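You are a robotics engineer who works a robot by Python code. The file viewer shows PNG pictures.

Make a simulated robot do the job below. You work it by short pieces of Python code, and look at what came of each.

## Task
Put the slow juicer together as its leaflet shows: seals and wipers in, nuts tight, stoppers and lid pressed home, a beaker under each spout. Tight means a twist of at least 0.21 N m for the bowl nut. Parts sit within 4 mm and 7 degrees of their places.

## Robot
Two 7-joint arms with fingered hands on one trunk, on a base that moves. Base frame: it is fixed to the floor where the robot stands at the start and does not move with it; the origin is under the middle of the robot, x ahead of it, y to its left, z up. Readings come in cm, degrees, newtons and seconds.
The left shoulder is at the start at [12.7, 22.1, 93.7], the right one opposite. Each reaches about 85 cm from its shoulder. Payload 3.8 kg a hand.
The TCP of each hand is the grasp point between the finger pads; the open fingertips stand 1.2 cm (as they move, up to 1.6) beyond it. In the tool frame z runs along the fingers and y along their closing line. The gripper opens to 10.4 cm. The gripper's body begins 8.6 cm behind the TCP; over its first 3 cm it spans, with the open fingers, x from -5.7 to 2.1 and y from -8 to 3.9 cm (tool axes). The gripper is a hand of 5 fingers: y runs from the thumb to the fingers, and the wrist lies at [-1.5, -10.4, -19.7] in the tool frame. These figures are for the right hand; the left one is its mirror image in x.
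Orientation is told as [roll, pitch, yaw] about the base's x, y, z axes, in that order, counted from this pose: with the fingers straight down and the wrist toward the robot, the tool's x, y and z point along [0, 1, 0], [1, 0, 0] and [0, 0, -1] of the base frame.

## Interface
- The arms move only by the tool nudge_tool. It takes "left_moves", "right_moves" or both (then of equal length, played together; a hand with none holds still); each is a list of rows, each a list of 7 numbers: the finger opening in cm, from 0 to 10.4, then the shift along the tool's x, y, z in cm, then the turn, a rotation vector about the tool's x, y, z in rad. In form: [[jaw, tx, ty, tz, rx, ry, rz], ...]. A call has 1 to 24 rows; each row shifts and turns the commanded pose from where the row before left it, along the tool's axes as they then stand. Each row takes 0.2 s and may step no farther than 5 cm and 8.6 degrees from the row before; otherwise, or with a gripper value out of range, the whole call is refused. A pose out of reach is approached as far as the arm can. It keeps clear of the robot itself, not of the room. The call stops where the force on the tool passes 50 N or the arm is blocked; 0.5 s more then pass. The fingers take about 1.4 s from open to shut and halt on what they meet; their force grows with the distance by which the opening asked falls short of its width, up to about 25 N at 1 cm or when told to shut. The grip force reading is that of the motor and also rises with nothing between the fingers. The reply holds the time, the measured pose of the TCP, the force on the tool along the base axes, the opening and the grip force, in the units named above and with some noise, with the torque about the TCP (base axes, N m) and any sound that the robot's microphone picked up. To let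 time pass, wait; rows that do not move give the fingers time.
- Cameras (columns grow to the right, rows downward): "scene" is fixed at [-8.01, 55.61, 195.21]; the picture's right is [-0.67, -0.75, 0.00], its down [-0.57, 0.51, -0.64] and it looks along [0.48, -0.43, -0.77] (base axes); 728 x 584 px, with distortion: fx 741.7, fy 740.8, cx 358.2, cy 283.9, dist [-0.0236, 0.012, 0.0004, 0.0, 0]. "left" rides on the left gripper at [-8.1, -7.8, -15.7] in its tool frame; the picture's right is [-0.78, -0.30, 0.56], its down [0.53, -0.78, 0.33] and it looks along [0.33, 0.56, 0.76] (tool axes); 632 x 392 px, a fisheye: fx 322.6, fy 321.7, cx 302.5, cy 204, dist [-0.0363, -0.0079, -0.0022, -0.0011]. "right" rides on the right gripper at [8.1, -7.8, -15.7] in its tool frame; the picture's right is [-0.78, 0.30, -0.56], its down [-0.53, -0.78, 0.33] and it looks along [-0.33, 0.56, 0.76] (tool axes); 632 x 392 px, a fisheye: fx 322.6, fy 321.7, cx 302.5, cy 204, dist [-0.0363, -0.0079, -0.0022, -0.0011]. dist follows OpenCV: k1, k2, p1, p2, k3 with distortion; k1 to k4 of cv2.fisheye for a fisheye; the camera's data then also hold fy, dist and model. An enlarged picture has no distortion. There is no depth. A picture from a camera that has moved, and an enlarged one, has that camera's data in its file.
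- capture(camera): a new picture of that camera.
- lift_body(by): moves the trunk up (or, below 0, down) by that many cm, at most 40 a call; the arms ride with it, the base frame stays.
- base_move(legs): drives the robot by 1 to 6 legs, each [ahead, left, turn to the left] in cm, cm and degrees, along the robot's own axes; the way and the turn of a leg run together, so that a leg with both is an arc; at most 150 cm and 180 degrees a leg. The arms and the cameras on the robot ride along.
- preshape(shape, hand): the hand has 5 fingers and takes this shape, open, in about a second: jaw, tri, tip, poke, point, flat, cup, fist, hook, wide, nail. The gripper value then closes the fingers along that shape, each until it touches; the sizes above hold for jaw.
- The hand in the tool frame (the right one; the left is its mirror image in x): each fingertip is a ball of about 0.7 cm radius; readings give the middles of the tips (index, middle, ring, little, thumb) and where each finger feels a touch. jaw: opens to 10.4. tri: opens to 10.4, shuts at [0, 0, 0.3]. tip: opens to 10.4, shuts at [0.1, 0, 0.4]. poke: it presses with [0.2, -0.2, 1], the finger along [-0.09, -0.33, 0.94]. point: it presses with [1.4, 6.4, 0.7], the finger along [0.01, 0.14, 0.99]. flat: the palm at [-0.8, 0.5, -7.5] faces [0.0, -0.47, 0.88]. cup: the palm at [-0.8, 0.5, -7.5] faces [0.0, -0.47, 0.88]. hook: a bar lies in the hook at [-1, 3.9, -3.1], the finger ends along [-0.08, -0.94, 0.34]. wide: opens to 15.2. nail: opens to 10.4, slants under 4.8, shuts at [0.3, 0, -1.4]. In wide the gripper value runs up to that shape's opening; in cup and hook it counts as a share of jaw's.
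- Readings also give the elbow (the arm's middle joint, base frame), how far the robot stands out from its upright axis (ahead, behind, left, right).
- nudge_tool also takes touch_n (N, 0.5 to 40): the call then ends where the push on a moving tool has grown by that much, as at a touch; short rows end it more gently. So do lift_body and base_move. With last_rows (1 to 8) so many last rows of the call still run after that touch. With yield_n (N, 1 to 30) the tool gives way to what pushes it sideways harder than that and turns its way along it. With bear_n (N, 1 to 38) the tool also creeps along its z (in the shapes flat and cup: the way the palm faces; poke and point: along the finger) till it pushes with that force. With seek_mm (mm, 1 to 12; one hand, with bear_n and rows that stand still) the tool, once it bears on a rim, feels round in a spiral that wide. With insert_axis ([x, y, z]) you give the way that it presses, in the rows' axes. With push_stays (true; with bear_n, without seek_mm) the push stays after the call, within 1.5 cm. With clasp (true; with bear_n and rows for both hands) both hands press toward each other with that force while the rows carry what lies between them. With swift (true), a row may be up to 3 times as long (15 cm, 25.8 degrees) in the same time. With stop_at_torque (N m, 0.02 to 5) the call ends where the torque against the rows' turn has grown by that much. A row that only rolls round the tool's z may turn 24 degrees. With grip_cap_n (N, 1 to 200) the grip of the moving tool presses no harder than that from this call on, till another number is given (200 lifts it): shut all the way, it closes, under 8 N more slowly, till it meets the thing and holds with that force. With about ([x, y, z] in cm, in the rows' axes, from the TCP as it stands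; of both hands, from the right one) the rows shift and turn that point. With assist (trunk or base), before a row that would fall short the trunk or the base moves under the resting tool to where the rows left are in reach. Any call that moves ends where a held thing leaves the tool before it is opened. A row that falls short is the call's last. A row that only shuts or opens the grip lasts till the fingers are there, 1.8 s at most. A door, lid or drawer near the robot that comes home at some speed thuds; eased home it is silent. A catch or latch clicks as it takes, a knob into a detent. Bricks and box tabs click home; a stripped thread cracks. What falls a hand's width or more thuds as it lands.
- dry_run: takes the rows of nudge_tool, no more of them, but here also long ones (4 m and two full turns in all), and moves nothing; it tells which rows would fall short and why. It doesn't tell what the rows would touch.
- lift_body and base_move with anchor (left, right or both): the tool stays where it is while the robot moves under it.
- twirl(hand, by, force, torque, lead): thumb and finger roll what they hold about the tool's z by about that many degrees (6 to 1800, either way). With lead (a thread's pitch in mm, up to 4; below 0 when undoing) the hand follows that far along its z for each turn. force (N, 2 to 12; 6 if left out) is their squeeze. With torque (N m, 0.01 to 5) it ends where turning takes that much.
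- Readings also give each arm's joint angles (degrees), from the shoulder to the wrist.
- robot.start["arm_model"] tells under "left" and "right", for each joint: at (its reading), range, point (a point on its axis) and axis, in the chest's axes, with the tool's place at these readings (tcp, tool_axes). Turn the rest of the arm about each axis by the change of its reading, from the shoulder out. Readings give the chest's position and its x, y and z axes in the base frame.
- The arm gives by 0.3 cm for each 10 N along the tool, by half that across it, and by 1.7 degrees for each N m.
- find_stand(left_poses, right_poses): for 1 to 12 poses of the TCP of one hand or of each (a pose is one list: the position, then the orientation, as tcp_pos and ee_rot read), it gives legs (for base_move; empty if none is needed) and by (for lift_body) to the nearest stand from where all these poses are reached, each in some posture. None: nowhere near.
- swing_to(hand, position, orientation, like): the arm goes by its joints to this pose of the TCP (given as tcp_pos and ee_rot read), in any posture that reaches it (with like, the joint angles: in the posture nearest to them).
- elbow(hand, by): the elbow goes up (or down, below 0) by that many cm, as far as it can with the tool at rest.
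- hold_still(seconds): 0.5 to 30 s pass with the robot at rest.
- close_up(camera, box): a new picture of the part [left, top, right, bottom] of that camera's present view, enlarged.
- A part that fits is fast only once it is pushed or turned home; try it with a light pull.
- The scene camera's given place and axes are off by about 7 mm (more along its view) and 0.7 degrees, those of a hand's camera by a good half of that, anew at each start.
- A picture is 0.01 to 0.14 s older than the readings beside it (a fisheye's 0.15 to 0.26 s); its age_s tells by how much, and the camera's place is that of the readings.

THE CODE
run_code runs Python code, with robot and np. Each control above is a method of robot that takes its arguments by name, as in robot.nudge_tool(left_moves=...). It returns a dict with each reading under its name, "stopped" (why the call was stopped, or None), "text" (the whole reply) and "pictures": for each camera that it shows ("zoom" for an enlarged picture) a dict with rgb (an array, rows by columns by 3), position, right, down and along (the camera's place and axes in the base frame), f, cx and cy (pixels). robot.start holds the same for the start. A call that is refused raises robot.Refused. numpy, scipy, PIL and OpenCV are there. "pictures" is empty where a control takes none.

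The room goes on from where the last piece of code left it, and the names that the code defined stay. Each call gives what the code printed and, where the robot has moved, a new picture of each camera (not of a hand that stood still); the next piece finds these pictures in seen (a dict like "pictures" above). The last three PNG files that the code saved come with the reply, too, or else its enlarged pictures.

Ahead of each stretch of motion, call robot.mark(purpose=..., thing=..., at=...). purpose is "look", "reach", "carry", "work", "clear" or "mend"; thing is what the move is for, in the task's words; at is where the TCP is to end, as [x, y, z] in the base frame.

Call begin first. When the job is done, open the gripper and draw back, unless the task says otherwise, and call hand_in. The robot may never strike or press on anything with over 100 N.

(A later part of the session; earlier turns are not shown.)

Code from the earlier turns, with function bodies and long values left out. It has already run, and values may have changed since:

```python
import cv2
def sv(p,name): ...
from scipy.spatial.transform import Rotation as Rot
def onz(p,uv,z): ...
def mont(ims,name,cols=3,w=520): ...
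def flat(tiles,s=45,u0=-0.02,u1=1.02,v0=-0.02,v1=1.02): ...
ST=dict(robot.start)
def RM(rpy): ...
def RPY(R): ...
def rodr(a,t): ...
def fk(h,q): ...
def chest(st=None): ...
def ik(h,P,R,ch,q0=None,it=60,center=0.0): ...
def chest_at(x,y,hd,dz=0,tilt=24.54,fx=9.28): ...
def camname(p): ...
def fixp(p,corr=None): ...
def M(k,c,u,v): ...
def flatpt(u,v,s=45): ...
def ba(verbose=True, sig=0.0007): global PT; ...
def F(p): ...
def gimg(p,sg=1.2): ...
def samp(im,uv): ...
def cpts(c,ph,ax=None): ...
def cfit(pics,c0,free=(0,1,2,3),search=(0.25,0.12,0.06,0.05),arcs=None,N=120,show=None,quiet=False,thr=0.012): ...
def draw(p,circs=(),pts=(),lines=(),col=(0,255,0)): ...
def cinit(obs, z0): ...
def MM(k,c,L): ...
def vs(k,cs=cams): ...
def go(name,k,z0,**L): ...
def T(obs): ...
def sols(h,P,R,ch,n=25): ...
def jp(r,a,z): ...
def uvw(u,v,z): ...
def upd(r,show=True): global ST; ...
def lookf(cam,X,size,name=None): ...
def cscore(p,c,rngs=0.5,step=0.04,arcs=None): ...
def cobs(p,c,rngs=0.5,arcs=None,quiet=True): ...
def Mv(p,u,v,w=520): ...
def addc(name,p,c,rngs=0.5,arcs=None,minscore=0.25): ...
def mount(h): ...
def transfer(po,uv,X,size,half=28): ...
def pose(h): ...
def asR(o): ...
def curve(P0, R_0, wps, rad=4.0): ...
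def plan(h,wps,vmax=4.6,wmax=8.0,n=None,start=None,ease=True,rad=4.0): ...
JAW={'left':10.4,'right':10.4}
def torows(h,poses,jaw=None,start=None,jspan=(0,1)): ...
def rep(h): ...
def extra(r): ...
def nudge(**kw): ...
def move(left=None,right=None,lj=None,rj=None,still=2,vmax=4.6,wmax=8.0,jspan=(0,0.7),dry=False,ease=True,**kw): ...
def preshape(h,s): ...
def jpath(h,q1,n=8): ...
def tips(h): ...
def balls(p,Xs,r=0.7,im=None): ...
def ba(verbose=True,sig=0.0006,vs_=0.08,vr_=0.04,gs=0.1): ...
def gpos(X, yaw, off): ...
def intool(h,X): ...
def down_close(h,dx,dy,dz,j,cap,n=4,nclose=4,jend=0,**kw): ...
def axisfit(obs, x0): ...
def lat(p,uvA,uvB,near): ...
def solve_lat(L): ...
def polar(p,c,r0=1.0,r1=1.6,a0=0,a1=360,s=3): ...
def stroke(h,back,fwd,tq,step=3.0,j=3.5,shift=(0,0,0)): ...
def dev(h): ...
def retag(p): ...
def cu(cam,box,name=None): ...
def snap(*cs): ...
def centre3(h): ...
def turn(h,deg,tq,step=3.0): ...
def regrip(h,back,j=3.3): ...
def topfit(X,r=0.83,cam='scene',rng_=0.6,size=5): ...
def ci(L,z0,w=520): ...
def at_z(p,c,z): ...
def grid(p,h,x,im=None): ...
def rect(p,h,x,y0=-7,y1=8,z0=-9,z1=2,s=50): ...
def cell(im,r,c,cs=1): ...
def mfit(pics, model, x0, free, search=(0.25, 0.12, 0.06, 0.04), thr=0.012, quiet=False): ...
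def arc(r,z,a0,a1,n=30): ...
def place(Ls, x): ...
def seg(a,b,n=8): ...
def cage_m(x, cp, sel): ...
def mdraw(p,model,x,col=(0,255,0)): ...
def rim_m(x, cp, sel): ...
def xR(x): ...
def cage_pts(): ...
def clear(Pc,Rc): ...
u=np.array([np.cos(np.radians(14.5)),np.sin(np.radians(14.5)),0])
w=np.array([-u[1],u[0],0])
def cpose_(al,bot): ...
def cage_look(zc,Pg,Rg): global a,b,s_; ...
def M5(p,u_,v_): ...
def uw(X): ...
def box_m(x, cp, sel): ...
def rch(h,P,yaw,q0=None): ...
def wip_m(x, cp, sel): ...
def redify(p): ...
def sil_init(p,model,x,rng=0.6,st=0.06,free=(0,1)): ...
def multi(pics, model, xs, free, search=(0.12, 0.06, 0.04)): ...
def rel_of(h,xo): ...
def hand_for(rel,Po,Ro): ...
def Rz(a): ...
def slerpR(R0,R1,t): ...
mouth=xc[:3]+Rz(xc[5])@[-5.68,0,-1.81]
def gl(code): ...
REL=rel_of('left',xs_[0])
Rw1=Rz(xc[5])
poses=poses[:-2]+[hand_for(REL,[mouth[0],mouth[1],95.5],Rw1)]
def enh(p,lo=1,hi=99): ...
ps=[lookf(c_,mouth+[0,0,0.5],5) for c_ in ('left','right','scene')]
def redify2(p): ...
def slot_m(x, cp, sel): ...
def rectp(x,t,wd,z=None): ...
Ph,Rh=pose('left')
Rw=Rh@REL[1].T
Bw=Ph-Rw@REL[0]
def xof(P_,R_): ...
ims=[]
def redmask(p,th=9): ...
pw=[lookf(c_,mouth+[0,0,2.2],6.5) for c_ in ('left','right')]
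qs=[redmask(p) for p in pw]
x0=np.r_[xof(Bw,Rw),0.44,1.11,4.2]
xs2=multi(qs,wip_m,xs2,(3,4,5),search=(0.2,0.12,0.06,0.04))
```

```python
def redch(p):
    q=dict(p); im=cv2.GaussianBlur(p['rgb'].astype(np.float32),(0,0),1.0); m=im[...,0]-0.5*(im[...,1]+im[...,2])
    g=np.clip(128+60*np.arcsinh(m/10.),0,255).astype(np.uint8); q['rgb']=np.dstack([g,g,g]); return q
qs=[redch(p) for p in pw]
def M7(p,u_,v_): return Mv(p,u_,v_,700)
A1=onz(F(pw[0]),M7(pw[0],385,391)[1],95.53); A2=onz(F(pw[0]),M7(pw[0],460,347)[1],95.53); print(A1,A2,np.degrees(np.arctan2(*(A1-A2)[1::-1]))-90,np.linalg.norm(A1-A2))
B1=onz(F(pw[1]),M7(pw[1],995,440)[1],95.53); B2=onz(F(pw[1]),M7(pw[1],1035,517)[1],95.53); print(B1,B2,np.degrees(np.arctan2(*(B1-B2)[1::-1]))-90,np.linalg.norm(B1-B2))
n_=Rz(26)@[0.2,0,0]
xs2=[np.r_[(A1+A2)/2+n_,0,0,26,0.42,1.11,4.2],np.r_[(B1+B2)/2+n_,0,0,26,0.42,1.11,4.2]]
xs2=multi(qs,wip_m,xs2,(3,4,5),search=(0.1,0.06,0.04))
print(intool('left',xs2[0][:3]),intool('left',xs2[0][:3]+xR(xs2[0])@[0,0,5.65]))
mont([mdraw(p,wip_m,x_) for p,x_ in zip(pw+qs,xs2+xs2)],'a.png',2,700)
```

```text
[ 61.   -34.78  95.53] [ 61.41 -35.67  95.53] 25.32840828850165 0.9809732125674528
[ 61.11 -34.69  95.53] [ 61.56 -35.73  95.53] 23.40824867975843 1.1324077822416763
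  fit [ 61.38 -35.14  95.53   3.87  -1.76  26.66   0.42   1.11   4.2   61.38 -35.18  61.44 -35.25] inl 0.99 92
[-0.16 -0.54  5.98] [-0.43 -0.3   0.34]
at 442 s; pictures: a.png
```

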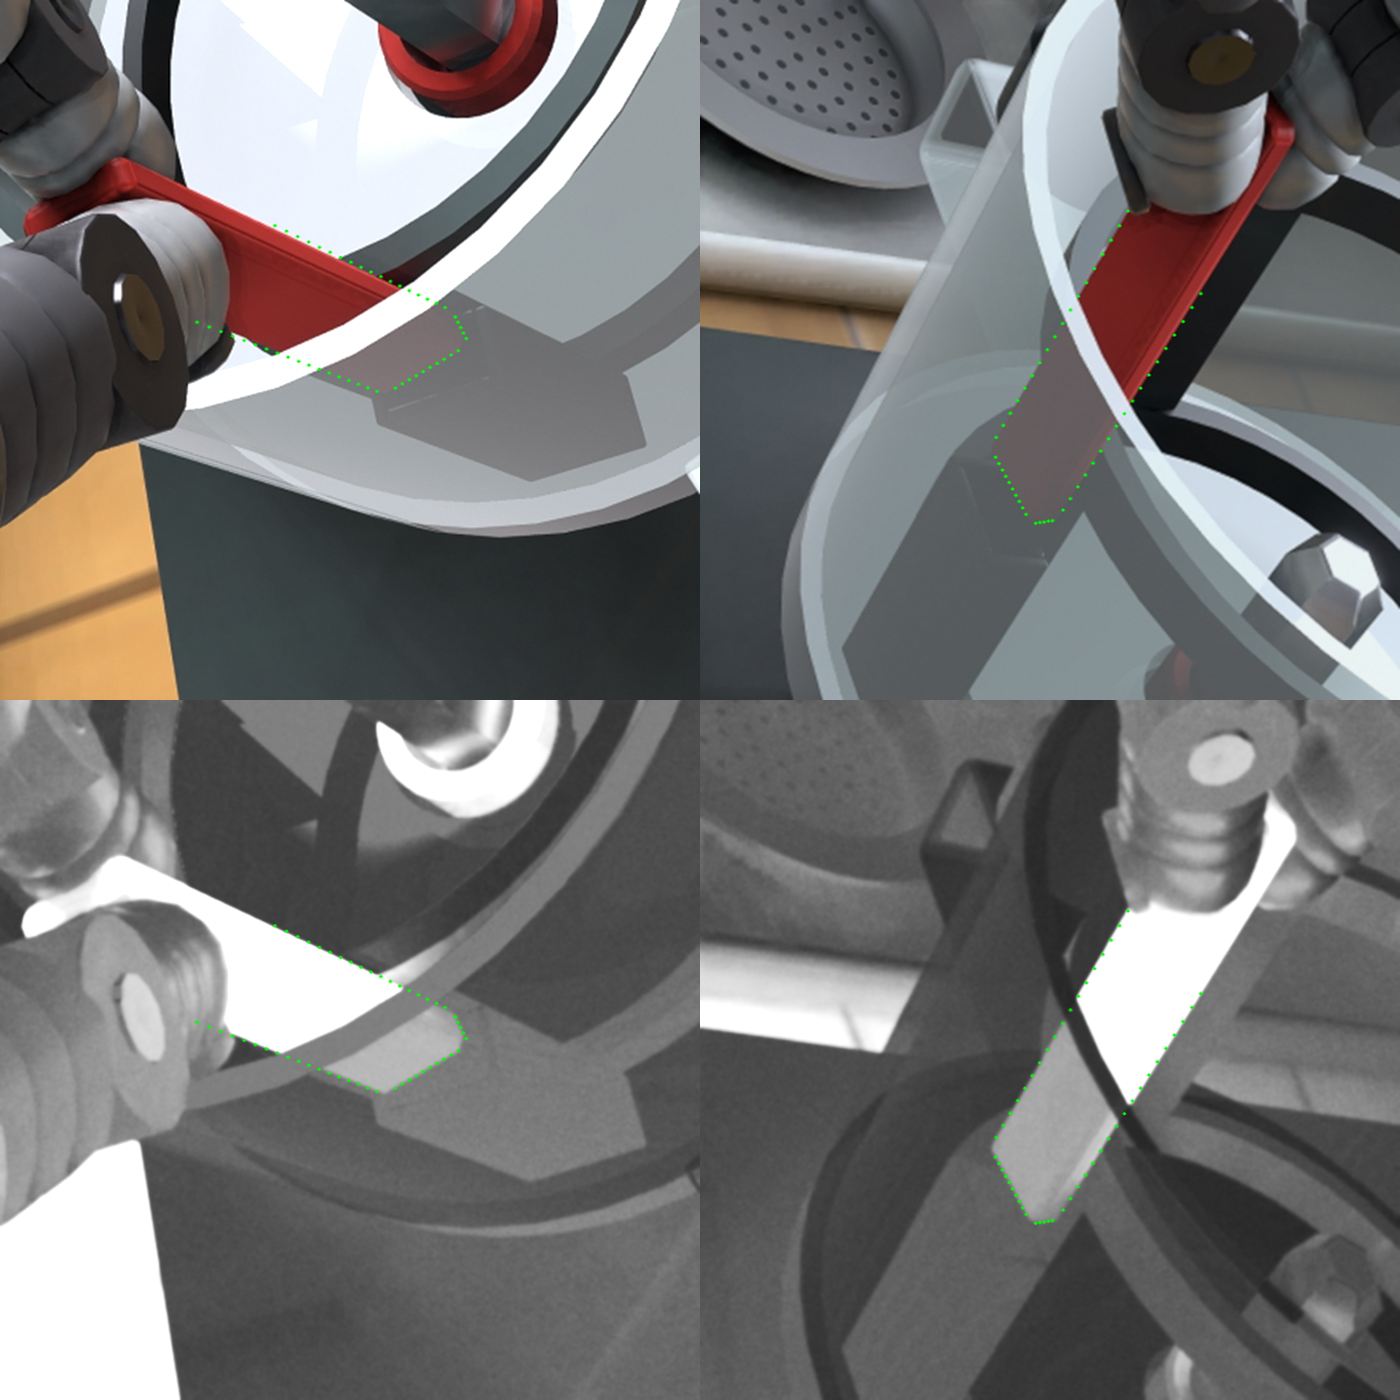

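```python
def wip_pose(h,xw_,pin):
    Ph,Rh=pose(h); top=Ph+Rh@np.array(pin); z=top-xw_[:3]; z/=np.linalg.norm(z); xa=Rz(xw_[5])[:,0]; xa=xa-z*(xa@z); xa/=np.linalg.norm(xa)
    return xof(xw_[:3],np.column_stack([xa,np.cross(z,xa),z]))
xw=wip_pose('left',xs2[0],[-0.19,0.03,0.35]); xw[5]=25.5; print(xw)
REL=rel_of('left',xw); tgt=np.array([61.37,-35.02,95.2]); poses=[]
for t in (0.25,0.6,0.88,1):
    poses.append(hand_for(REL,xw[:3]+(tgt-xw[:3])*t,slerpR(xR(xw),Rz(14.6),t)))
print(poses[-1][0],RPY(poses[-1][1]))
robot.mark(purpose='carry',thing='wiper',at=list(map(float,poses[-1][0])))
r=nudge(left_moves=torows('left',poses)+[[0]*7]*4); print(ST['left_fingertips'])
def wmeas(h,cams_,mouth,ang,off=2.0,size=6.0,show=True):
    snap(*cams_)
    Ph,Rh=pose(h); Rw=Rh@REL[1].T; Bw=Ph-Rw@REL[0]; out=[]; ims=[]
    for c_ in cams_:
        p=lookf(c_,mouth+[0,0,off-1.2],size); q=redch(p)
        x0=np.r_[xof(Bw,Rw),0.42,1.11,3.5]
        sl=mfit([p],slot_m,np.r_[mouth,0,0,ang,0.84,1.56,3.95],(0,1),search=(0.25,0.12,0.06,0.04),thr=0.006,quiet=True)
        x0[:2]+=(sl[:2]-mouth[:2])*(c_!=h)
        xw_=mfit([q],wip_m,x0,(0,1,5),search=(0.2,0.1,0.06,0.04))
        d=xw_[:3]-sl[:3]; print(c_,'slot',np.round(sl[:3],2),'wiper-slot u %.2f w %.2f z %.2f ang %.1f'%(d@u,d@w,d[2],xw_[5]))
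        e=dict(p); im_=p['rgb'].astype(np.float32); H_,W_2=im_.shape[:2]; e['rgb']=np.clip((im_-np.percentile(im_[H_*2//5:H_*3//5,W_2*2//5:W_2*3//5],3))*4+20,0,255).astype(np.uint8)
        ims.append(mdraw(q,wip_m,xw_,(255,255,0))); e['rgb']=mdraw(e,slot_m,sl); ims.append(draw(e,lines=[rectp(sl,0.84,1.56),rectp(xw_,0.42,1.13,sl[2])])); out.append((xw_,sl))
    mont(ims,'a.png',2,700); return out
o=wmeas('left',('left','right'),mouth,14.6)
```

```text
[ 61.38 -35.18  95.53   0.3    0.39  25.5 ]
[ 61.27 -34.85 101.2 ] [-0.33 -5.74 12.14]
t 443.5 stopped: None
   | left_mean force: [-0.3, -0.02, 0.11]
   | left_touch: [[-0.27, 0.33, 0.43], -, -, -, [-0.07, -0.19, 0.27]]
   | right_mean force: [-0.04, -0.02, 0.19]
   | left joints allow a turn about the tool's z of: [150.0, -20.0]
left P [ 61.13 -34.88 101.19] rpy [-0.4, -5.8, 12.2] F [0.4, 0.3, -0.1] T [0.01, -0.01, 0.03] open 0.01 grip 18.2 {'left_touch': [[-0.27, 0.33, 0.43], None, None, None, [-0.07, -0.19, 0.27]]} q [108 -14 -94  75  60 -94 100]
[[-0.18, 0.59, 0.35], [0.84, -0.25, -5.92], [2.6, -0.5, -6.59], [3.71, -0.72, -7.0], [-0.15, -0.72, 0.23]]
  fit [ 61.14 -35.04  95.19  -0.05  -0.07  12.55   0.42   1.11   3.5 ] inl 0.96 51
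left slot [ 61.27 -35.    94.88] wiper-slot u -0.13 w -0.01 z 0.31 ang 12.6
  fit [ 61.33 -35.09  95.19  -0.05  -0.07  14.67   0.42   1.11   3.5 ] inl 0.98 51
right slot [ 61.42 -35.09  94.88] wiper-slot u -0.09 w 0.02 z 0.31 ang 14.7
at 444 s; pictures: scene, left, a.png
```

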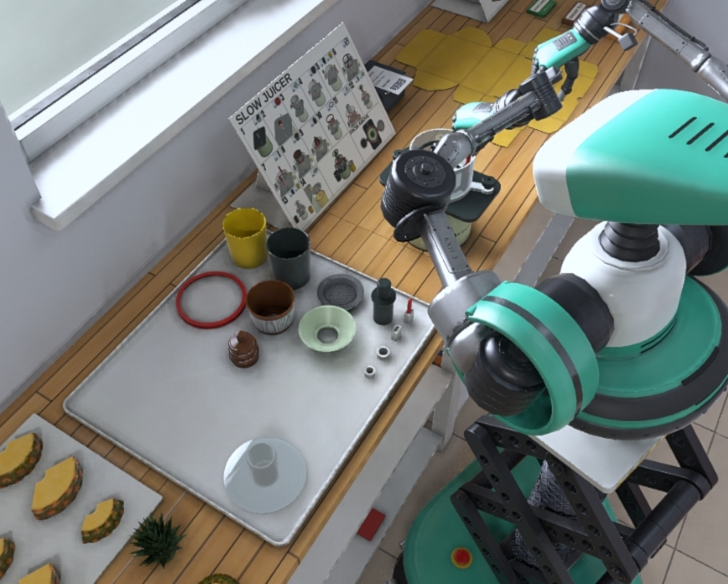

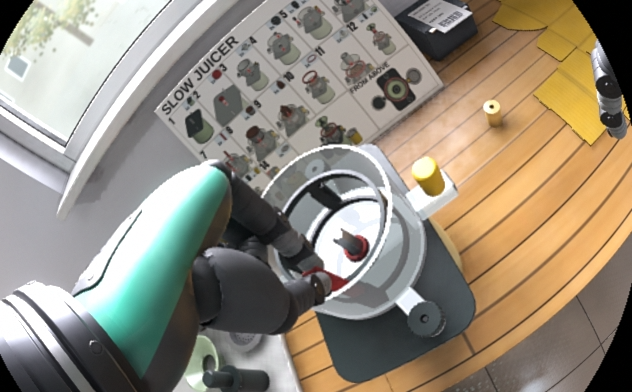

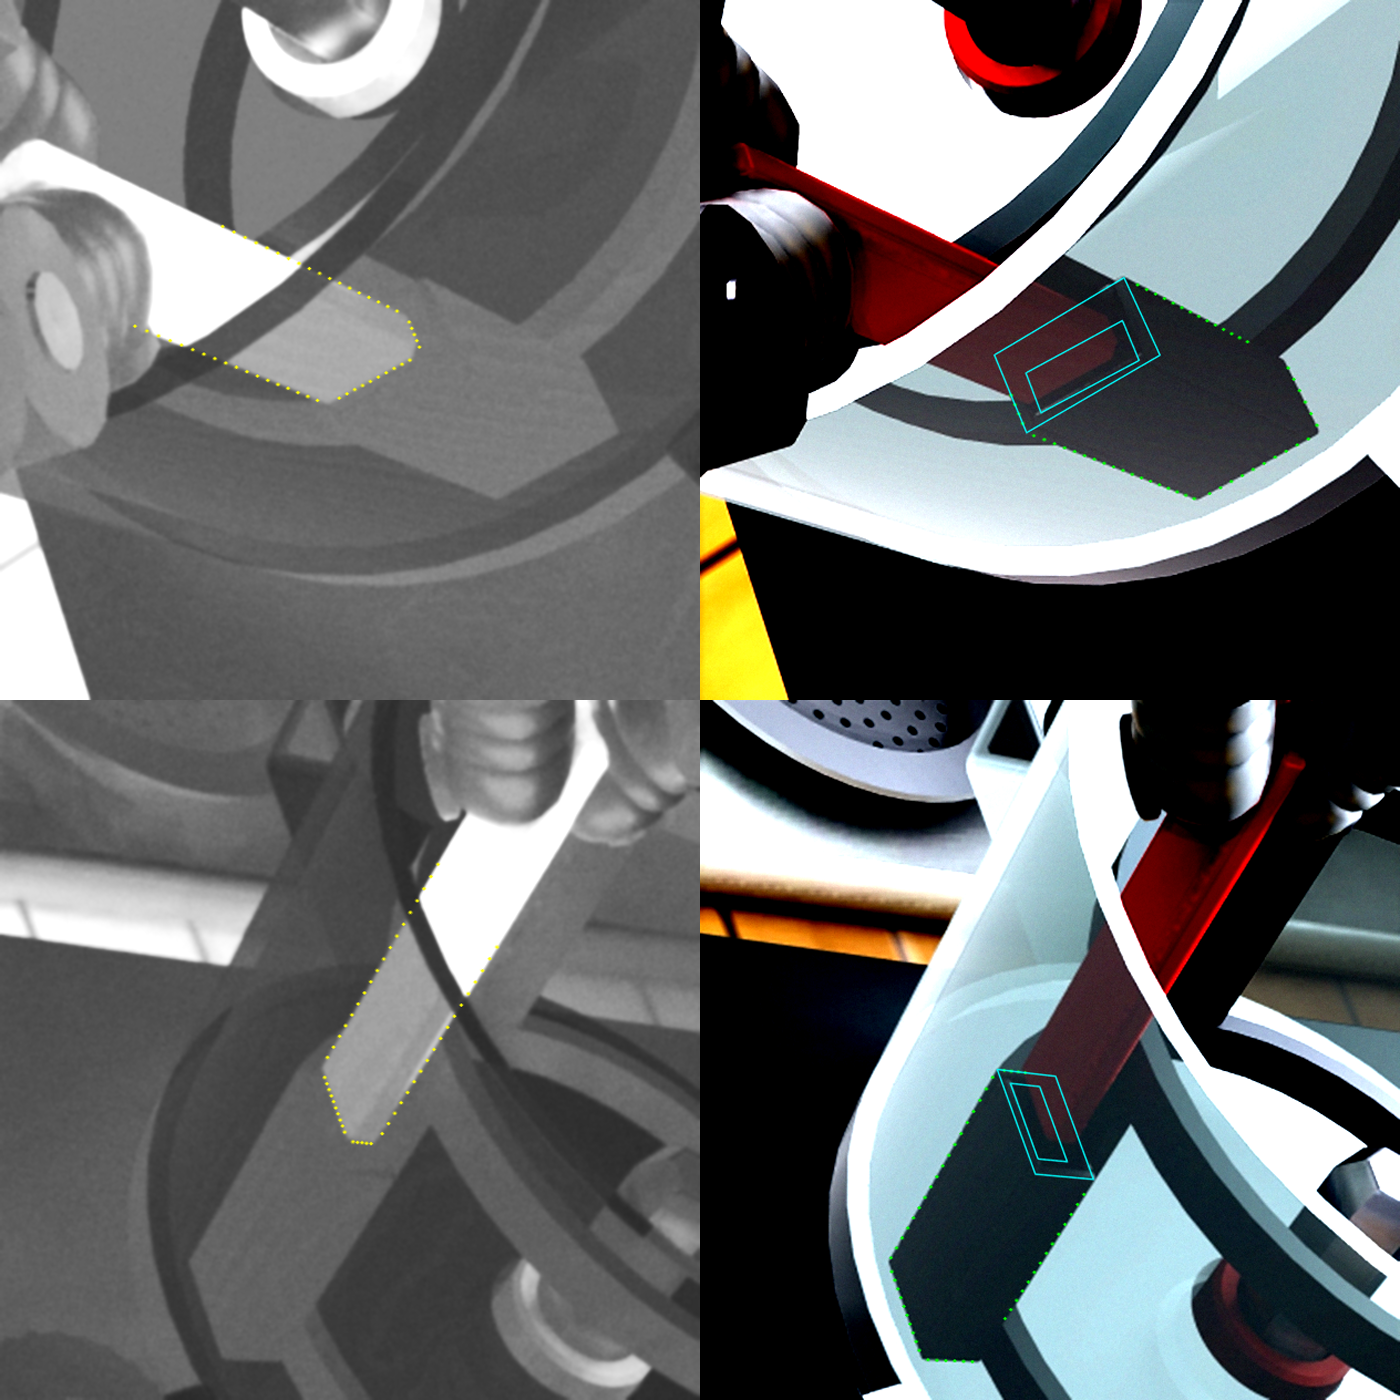

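```python
def wrows(h,steps,j=0):
    _,Rh=pose(h); return [[j,*map(float,Rh.T@np.array(s,float)),0,0,0] for s in steps]
P,_=pose('left')
robot.mark(purpose='work',thing='wiper',at=[P[0]+0.12,P[1]+0.03,99.85])
r=nudge(left_moves=wrows('left',[0.12*u,[0,0,0],[0,0,-0.1],[0,0,-0.12],[0,0,-0.12],[0,0,-0.15],[0,0,-0.2],[0,0,-0.25],[0,0,-0.25],[0,0,-0.13],[0,0,0],[0,0,0],[0,0,0]]),touch_n=1.5)
print(ST['left_fingertips'])
o=wmeas('left',('left','right'),mouth,14.6)
```

```text
t 446.3 stopped: None
   | left_mean force: [-0.09, 0.08, 0.21]
   | left_touch: [[-0.14, 0.33, 0.4], -, -, -, [-0.14, -0.18, 0.33]]
   | right_mean force: [0.02, -0.15, 0.16]
   | left joints allow a turn about the tool's z of: [150.0, -20.0]
left P [ 61.35 -34.94  99.92] rpy [-0.4, -5.8, 12.2] F [0.1, 0.3, 0.5] T [-0.02, 0.02, 0.01] open 0.01 grip 18.2 {'left_touch': [[-0.14, 0.33, 0.4], None, None, None, [-0.14, -0.18, 0.33]]} q [107 -14 -94  75  58 -94 101]
[[-0.18, 0.59, 0.35], [0.84, -0.25, -5.92], [2.6, -0.5, -6.59], [3.71, -0.72, -7.0], [-0.15, -0.72, 0.23]]
  fit [ 61.51 -35.13  93.92  -0.05  -0.07  26.23   0.42   1.11   3.5 ] inl 0.81 26
left slot [ 61.27 -35.04  94.88] wiper-slot u 0.21 w -0.14 z -0.96 ang 26.2
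  fit [ 61.33 -35.21  93.92  -0.05  -0.07  11.35   0.42   1.11   3.5 ] inl 0.86 36
right slot [ 61.37 -35.12  94.88] wiper-slot u -0.06 w -0.07 z -0.96 ang 11.3
at 446 s; pictures: scene, left, a.png
```

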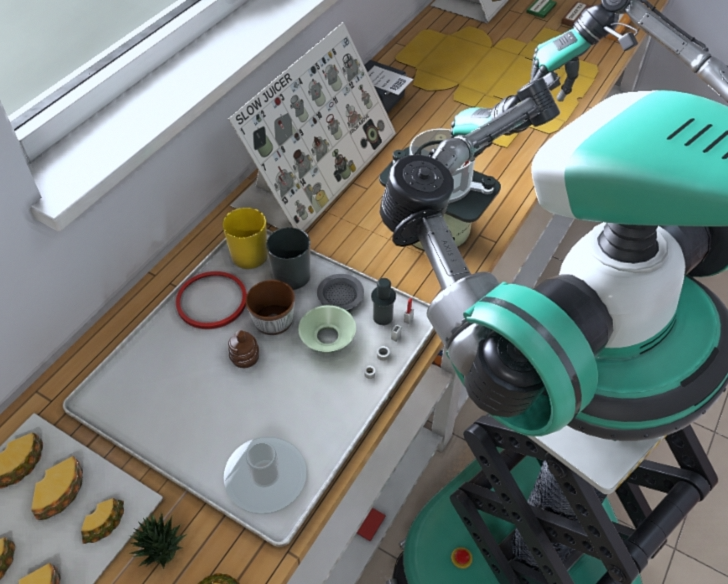

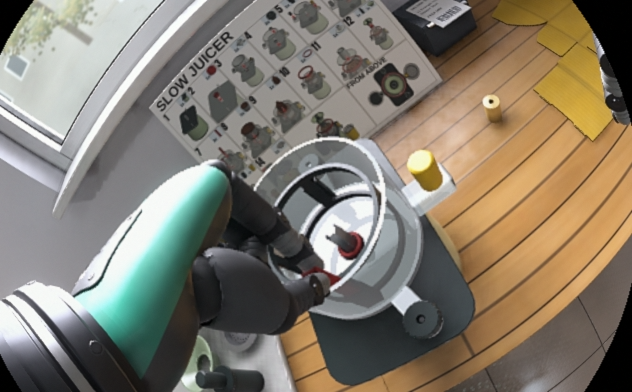

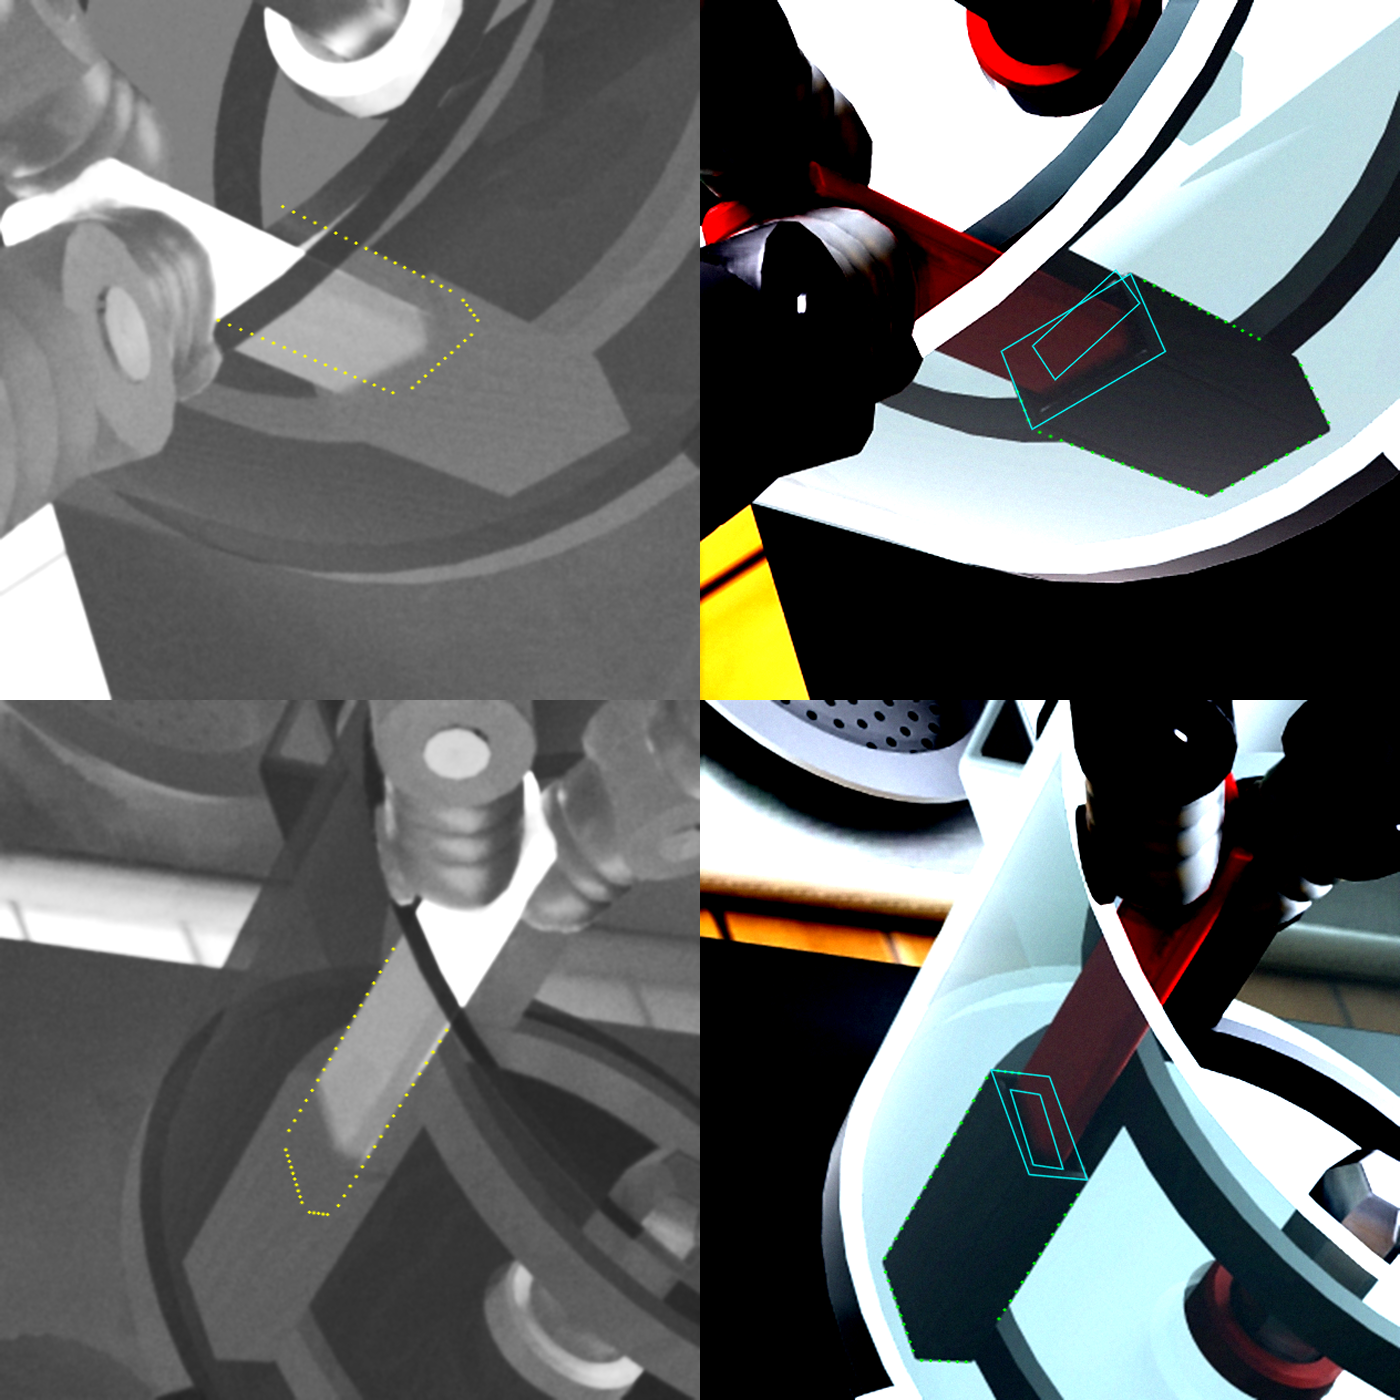

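```python
robot.mark(purpose='clear',thing='wiper',at=list(ST['left_tcp_pos']))
r=nudge(left_moves=[[1.5,0,0,0,0,0,0]]*3); print(ST['left_fingertips'])
snap('left','right')
pl=lookf('left',mouth+[0,0,1.5],7); pr=lookf('right',mouth+[0,0,1.5],8)
mont([pl,pr],'a.png',2,700)
```

```text
t 448.2 stopped: None
   | left_mean force: [0.22, 0.03, -0.02]
   | right_mean force: [0.15, 0.01, -0.04]
   | left joints allow a turn about the tool's z of: [150.0, -20.0]
left P [ 61.37 -34.93  99.91] rpy [-0.4, -5.8, 12.2] F [0.0, -0.2, -0.6] T [-0.01, 0.04, -0.03] open 1.74 grip 0.1 {} q [107 -14 -94  75  58 -94 101]
[[-0.03, 1.45, 0.42], [0.84, -0.35, -4.78], [2.47, -0.71, -5.67], [3.62, -0.77, -6.15], [0.04, -1.52, 0.22]]
at 448 s; pictures: scene, left, a.png
```

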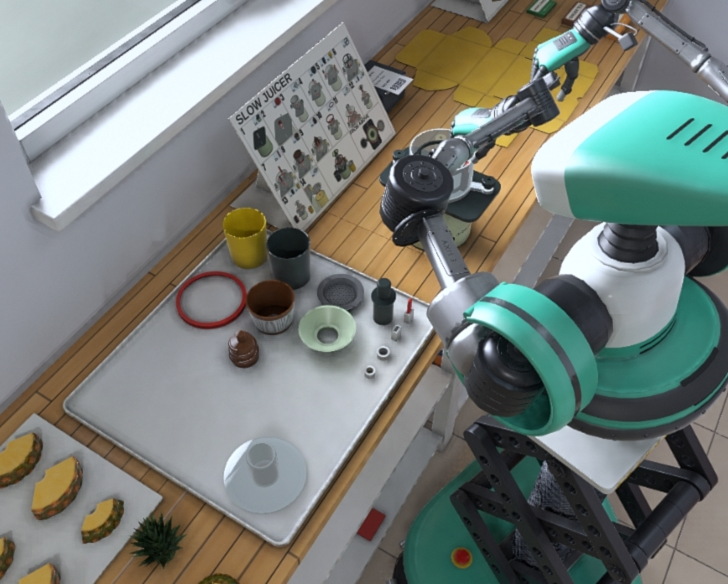

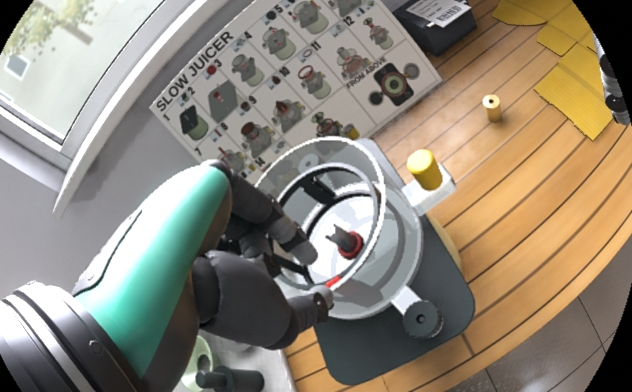

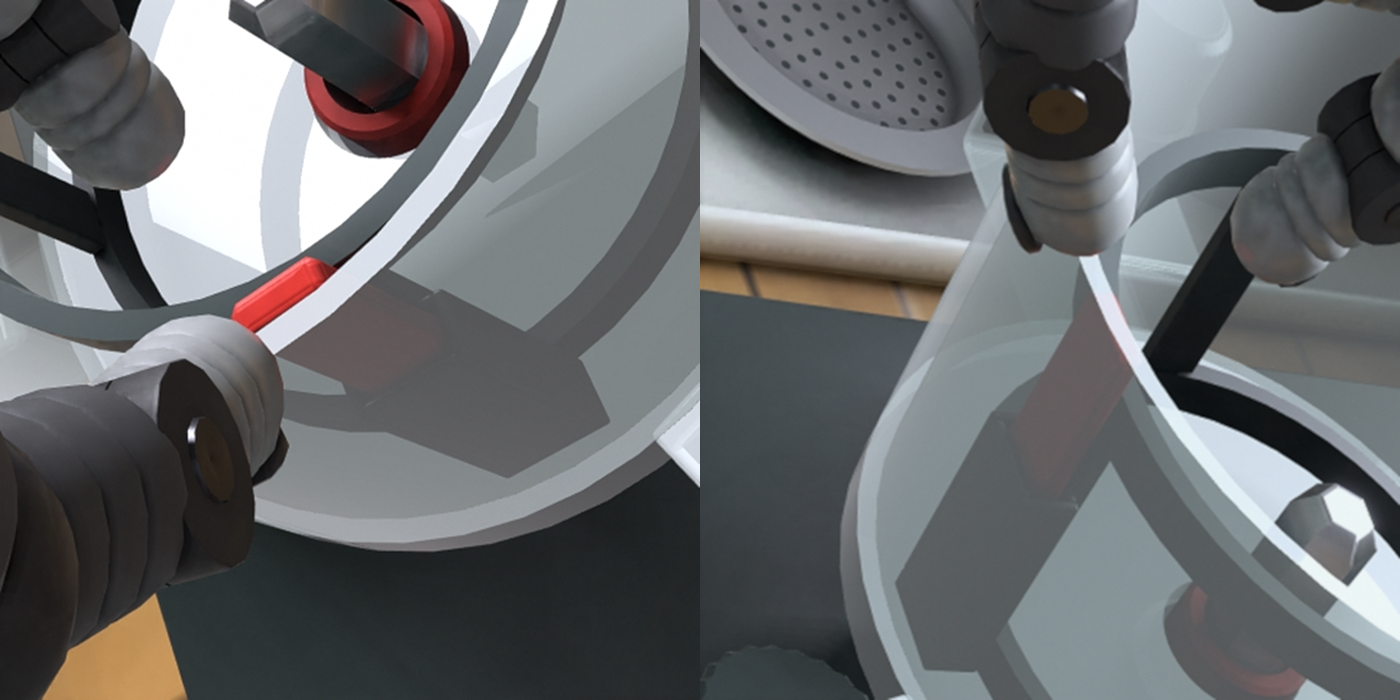

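```python
q=redch(pl)
for z0 in (97.7,):
    xt_=mfit([q],box_m,[61.3,-35.02,z0,0,0,14.5,0.42,1.13,2.4],(0,1,2),search=(0.2,0.1,0.05))
Xa=at_z if False else None
# top centre pixel -> intersect with vertical line through slot
uv=M7(pl,283,292)[1]; best=min(((np.hypot(*(onz(F(pl),uv,z)[:2]-np.array([61.27,-35.02]))),z) for z in np.arange(96,101,0.02))); print('top z',best)
print(PT['c_str_o'])
ST_=np.array([70.3,8.8])
wl=[((61.4,-34.9,104),[0,-4,10],2.5),((66,-15,103),-10,6),((ST_[0],ST_[1],92),-30,3),((ST_[0],ST_[1],87),-30)]
wr=[((55,-52,104),50,5),((50,-32,103),25,6),((52.27,-11.6,93),8,3),((52.27,-11.22,85.3),8)]
r=move(left=wl,right=wr,dry=True)
```

```text
fit [ 61.26 -35.12  97.93   0.     0.    14.5    0.42   1.13   2.4 ] inl 0.88 40
top z (np.float64(0.13531230827109236), np.float64(97.57999999999969))
[70.24  8.83 83.3 ]
16 rows; right hand would fall short: row 7, 8, 9 (row 7: joint 4 at its end (1 is at the shoulder); short by 3.3 cm and 3.0 degrees; another posture of the arm reaches the last pose; with assist the robot looks for a place from which the rows are in reach)
left fingertips at the last pose, as now bent (base frame): [[71.7, 8.0, 86.4], [70.4, 9.7, 91.6], [71.0, 11.3, 92.4], [71.5, 12.3, 93.0], [69.1, 9.5, 86.6]]
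right fingertips at the last pose, as now bent (base frame): [[54.9, -10.7, 84.8], [52.0, -12.0, 90.0], [51.8, -13.6, 90.8], [51.9, -14.8, 91.4], [49.5, -11.5, 84.9]]
at 448 s; pictures: scene
```

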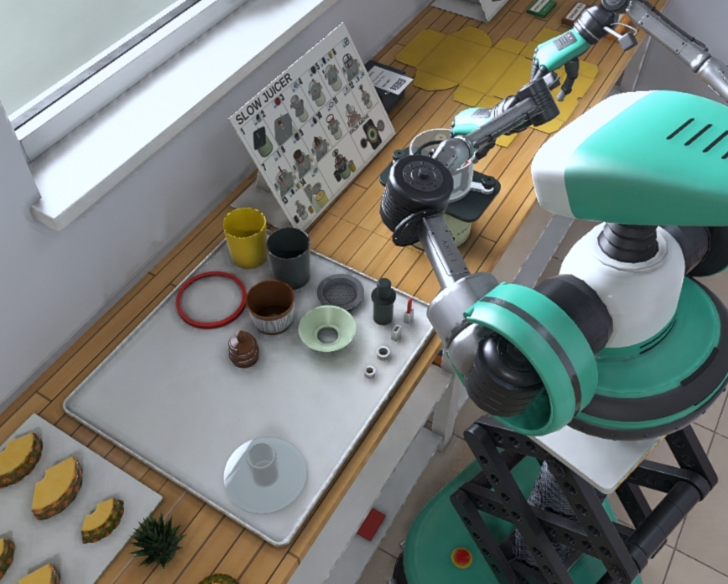

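```python
def stag(wl,wr,lj=None,rj=None,dl=0,dr=0,vl=4.6,vr=4.6,still=3,jl=(0,0.7),jr=(0,0.7),dry=False,**kw):
    rl=[[JAW['left'],0,0,0,0,0,0]]*dl+torows('left',plan('left',wl,vl),lj,jspan=jl)
    rr=[[JAW['right'],0,0,0,0,0,0]]*dr+torows('right',plan('right',wr,vr),rj,jspan=jr)
    n=max(len(rl),len(rr)); n=n+still if (n+still<=24 or n>24) else 24
    rl+=[[rl[-1][0],0,0,0,0,0,0]]*(n-len(rl)); rr+=[[rr[-1][0],0,0,0,0,0,0]]*(n-len(rr))
    if dry:
        r=robot.dry_run(left_moves=rl[:24],right_moves=rr[:24]); print(n,r['text']); return r
    for i in range(0,n,24):
        r=nudge(left_moves=rl[i:i+24],right_moves=rr[i:i+24],**kw)
        if r['stopped']: break
    return r
wr=[((58,-45,103.5),48,5),((55,-25,102),25,6),((52.27,-11.6,93),8,3),((52.27,-11.22,85.3),8)]
r=stag(wl,wr,lj=2.6,rj=1.5,dr=5,dry=True)
if 'every row is in reach' in r['text']:
    robot.mark(purpose='reach',thing='wiper',at=[52.27,-11.22,85.3])
    r=stag(wl,wr,lj=2.6,rj=1.5,dr=5,jl=(0.2,0.7),still=4)
    snap(); print(ST['right_fingertips'])
    p2=lookf('right',[52.27,-11.22,81.6],7); ls=lookf('left',[70.25,8.8,80],15)
    mont([p2,lookf('right',[54,-9.5,84],12),ls,lookf('scene',[53,-10,83],14)],'a.png',2,700)
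```

```text
22 every row is in reach
left fingertips at the last pose, as now bent (base frame): [[71.7, 8.0, 86.4], [70.4, 9.7, 91.6], [71.0, 11.3, 92.4], [71.5, 12.3, 93.0], [69.1, 9.5, 86.6]]
right fingertips at the last pose, as now bent (base frame): [[54.9, -10.7, 84.9], [52.0, -12.0, 90.0], [51.8, -13.6, 90.9], [51.9, -14.8, 91.5], [49.5, -11.5, 84.9]]
t 452.9 stopped: None
   | left_mean force: [0.03, -0.04, -0.05]
   | right_mean force: [-0.07, 0.16, -0.03]
   | left joints allow a turn about the tool's z of: [100.0, -190.0]
   | right joints allow a turn about the tool's z of: [90.0, -240.0]
left P [70.28  8.85 86.92] rpy [-0.3, 0.2, -29.9] F [0.5, 0.3, 0.3] T [0.0, 0.02, 0.0] open 2.76 grip 0.2 {} q [ 87  62 -91  96  80 -43   7]
right P [ 52.2  -11.11  85.22] rpy [-0.1, 0.1, 8.0] F [0.5, 0.1, -0.1] T [0.01, 0.01, 0.0] open 1.64 grip 0.1 {} q [ 66  25 -84 123  25 -94  82]
[[0.07, 1.4, 0.41], [-0.88, -0.37, -4.69], [-2.42, -0.76, -5.45], [-3.67, -0.81, -6.09], [0.07, -1.55, 0.18]]
at 453 s; pictures: scene, right, left, a.png
```

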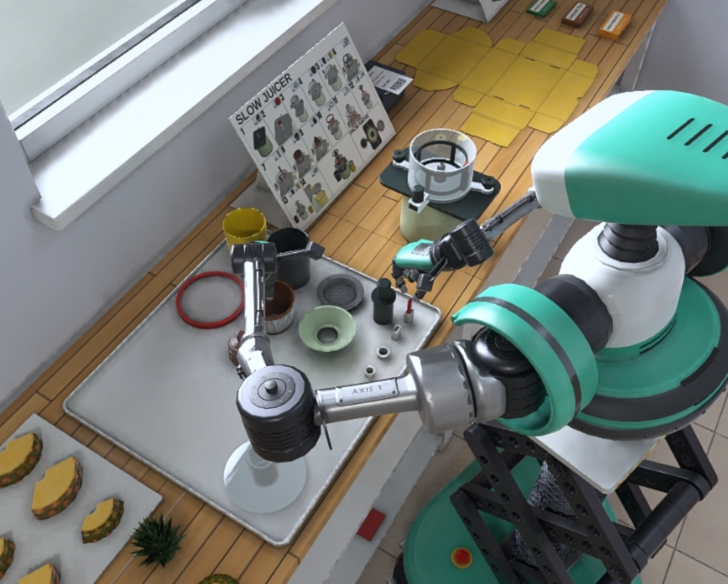

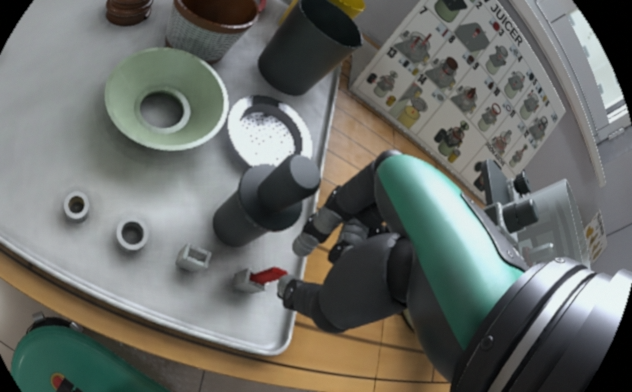

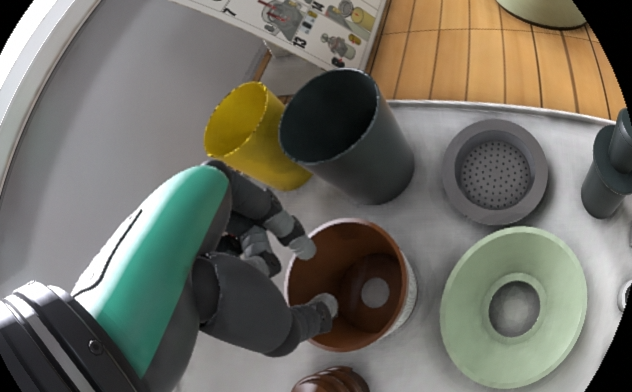

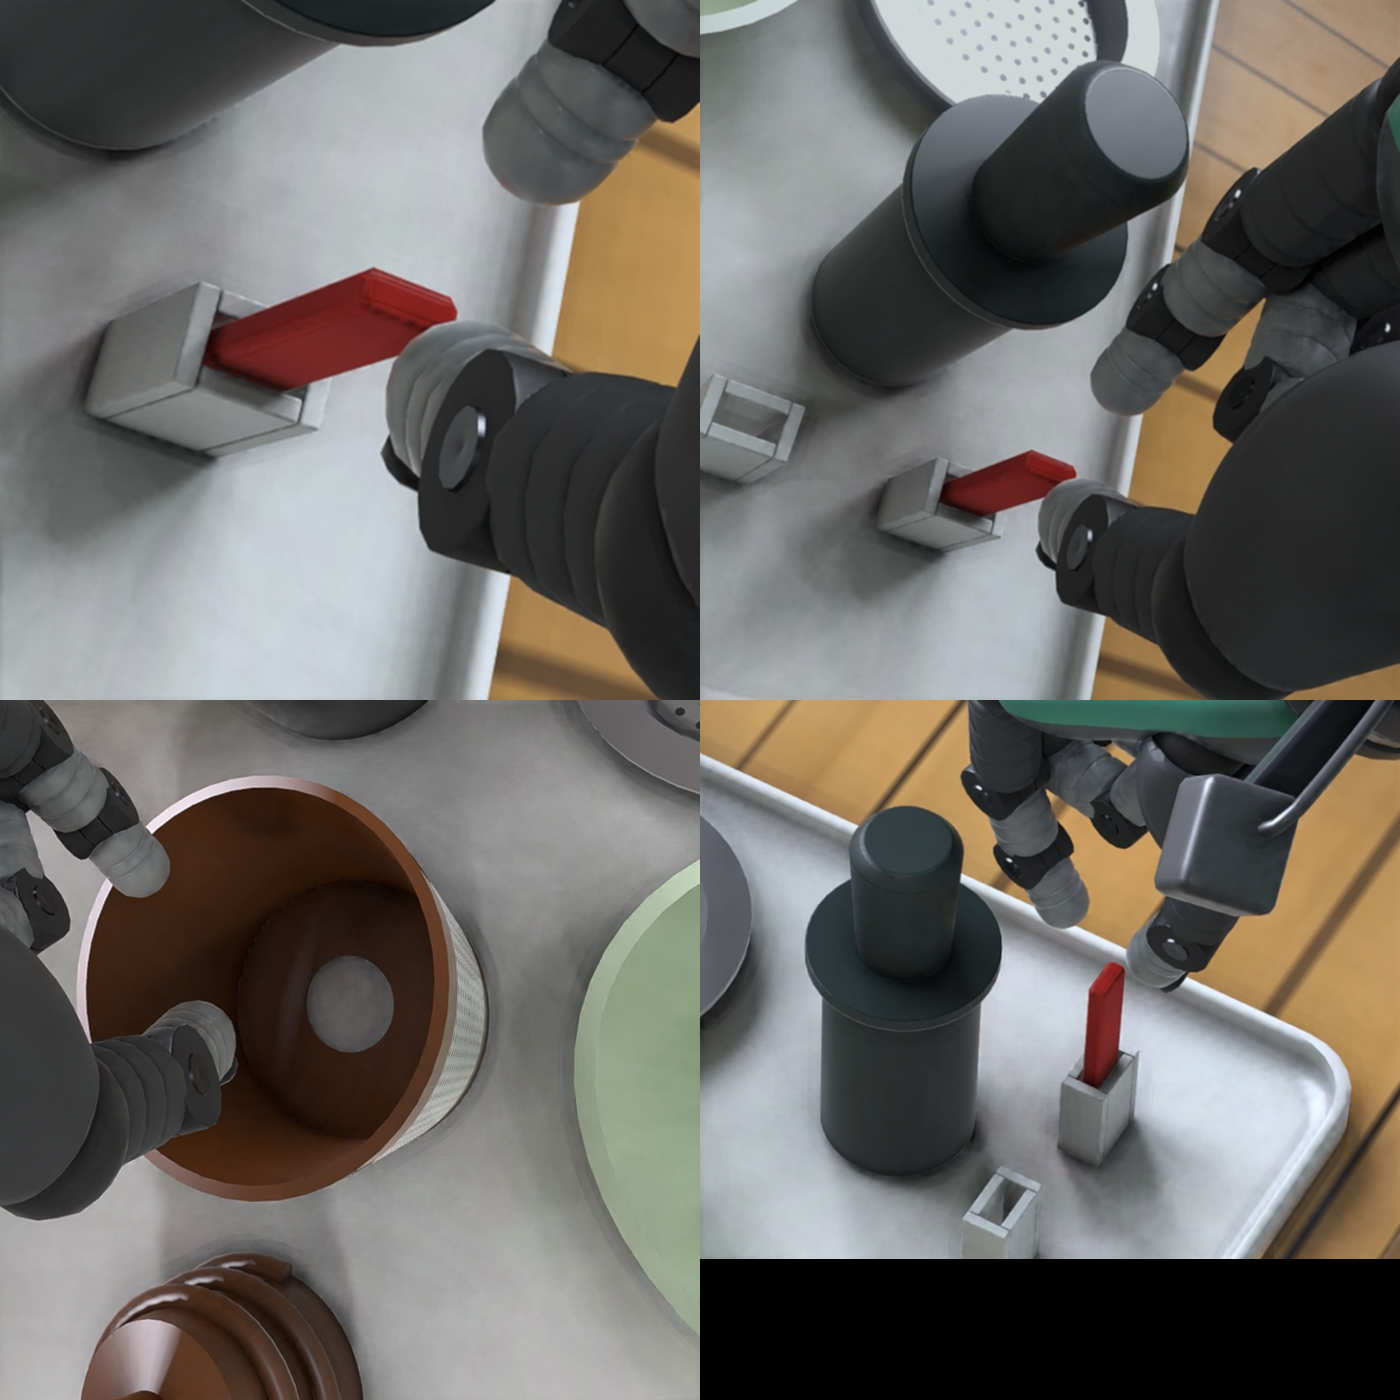

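```python
xw2=mfit([p2],box_m,[52.27,-11.22,82.93,0,0,16,0.4,1.15,2.6],(0,1,5),search=(0.3,0.15,0.08,0.05)); print(intool('right',xw2[:3]))
pp=lookf('right',[55.86,-7.7,84],11); fl=cfit([pp],[55.86,-7.7,83.76,2.46],free=(0,1),search=(0.3,0.15,0.06)); print('flange in tool',intool('right',fl[:3]))
S1=dict(str_l=ls,fun_l=lookf('left',[59.15,3.9,79.5],15),fun_r=lookf('right',[59.15,3.9,79.5],15),sieve_l=lookf('left',[65.9,-5.2,77.5],13),sieve_r=lookf('right',[65.9,-5.2,77.5],13),
 db_l=lookf('left',[76.9,-1.2,82],16),db_r=lookf('right',[76.9,-1.2,82],18),yb_l=lookf('left',[87.5,1.9,82],17),str_r=lookf('right',[70.3,8.8,80],14),push_r=pp,aug_l=lookf('left',[66.9,16.5,80],12),push_l=lookf('left',[56.5,-7.7,82],14))
mont(list(S1.values()),'b.png',4,450); sv(mdraw(p2,box_m,xw2),'a.png')
```

```text
fit [ 52.29 -11.12  82.93   0.     0.    17.05   0.4    1.15   2.6 ] inl 0.88 40
[-0.01  0.09  2.29]
  circle [55.94 -7.59 83.76  2.46] inl 0.61 113
flange in tool [2.96 4.2  1.45]
at 453 s; pictures: b.png, a.png
```

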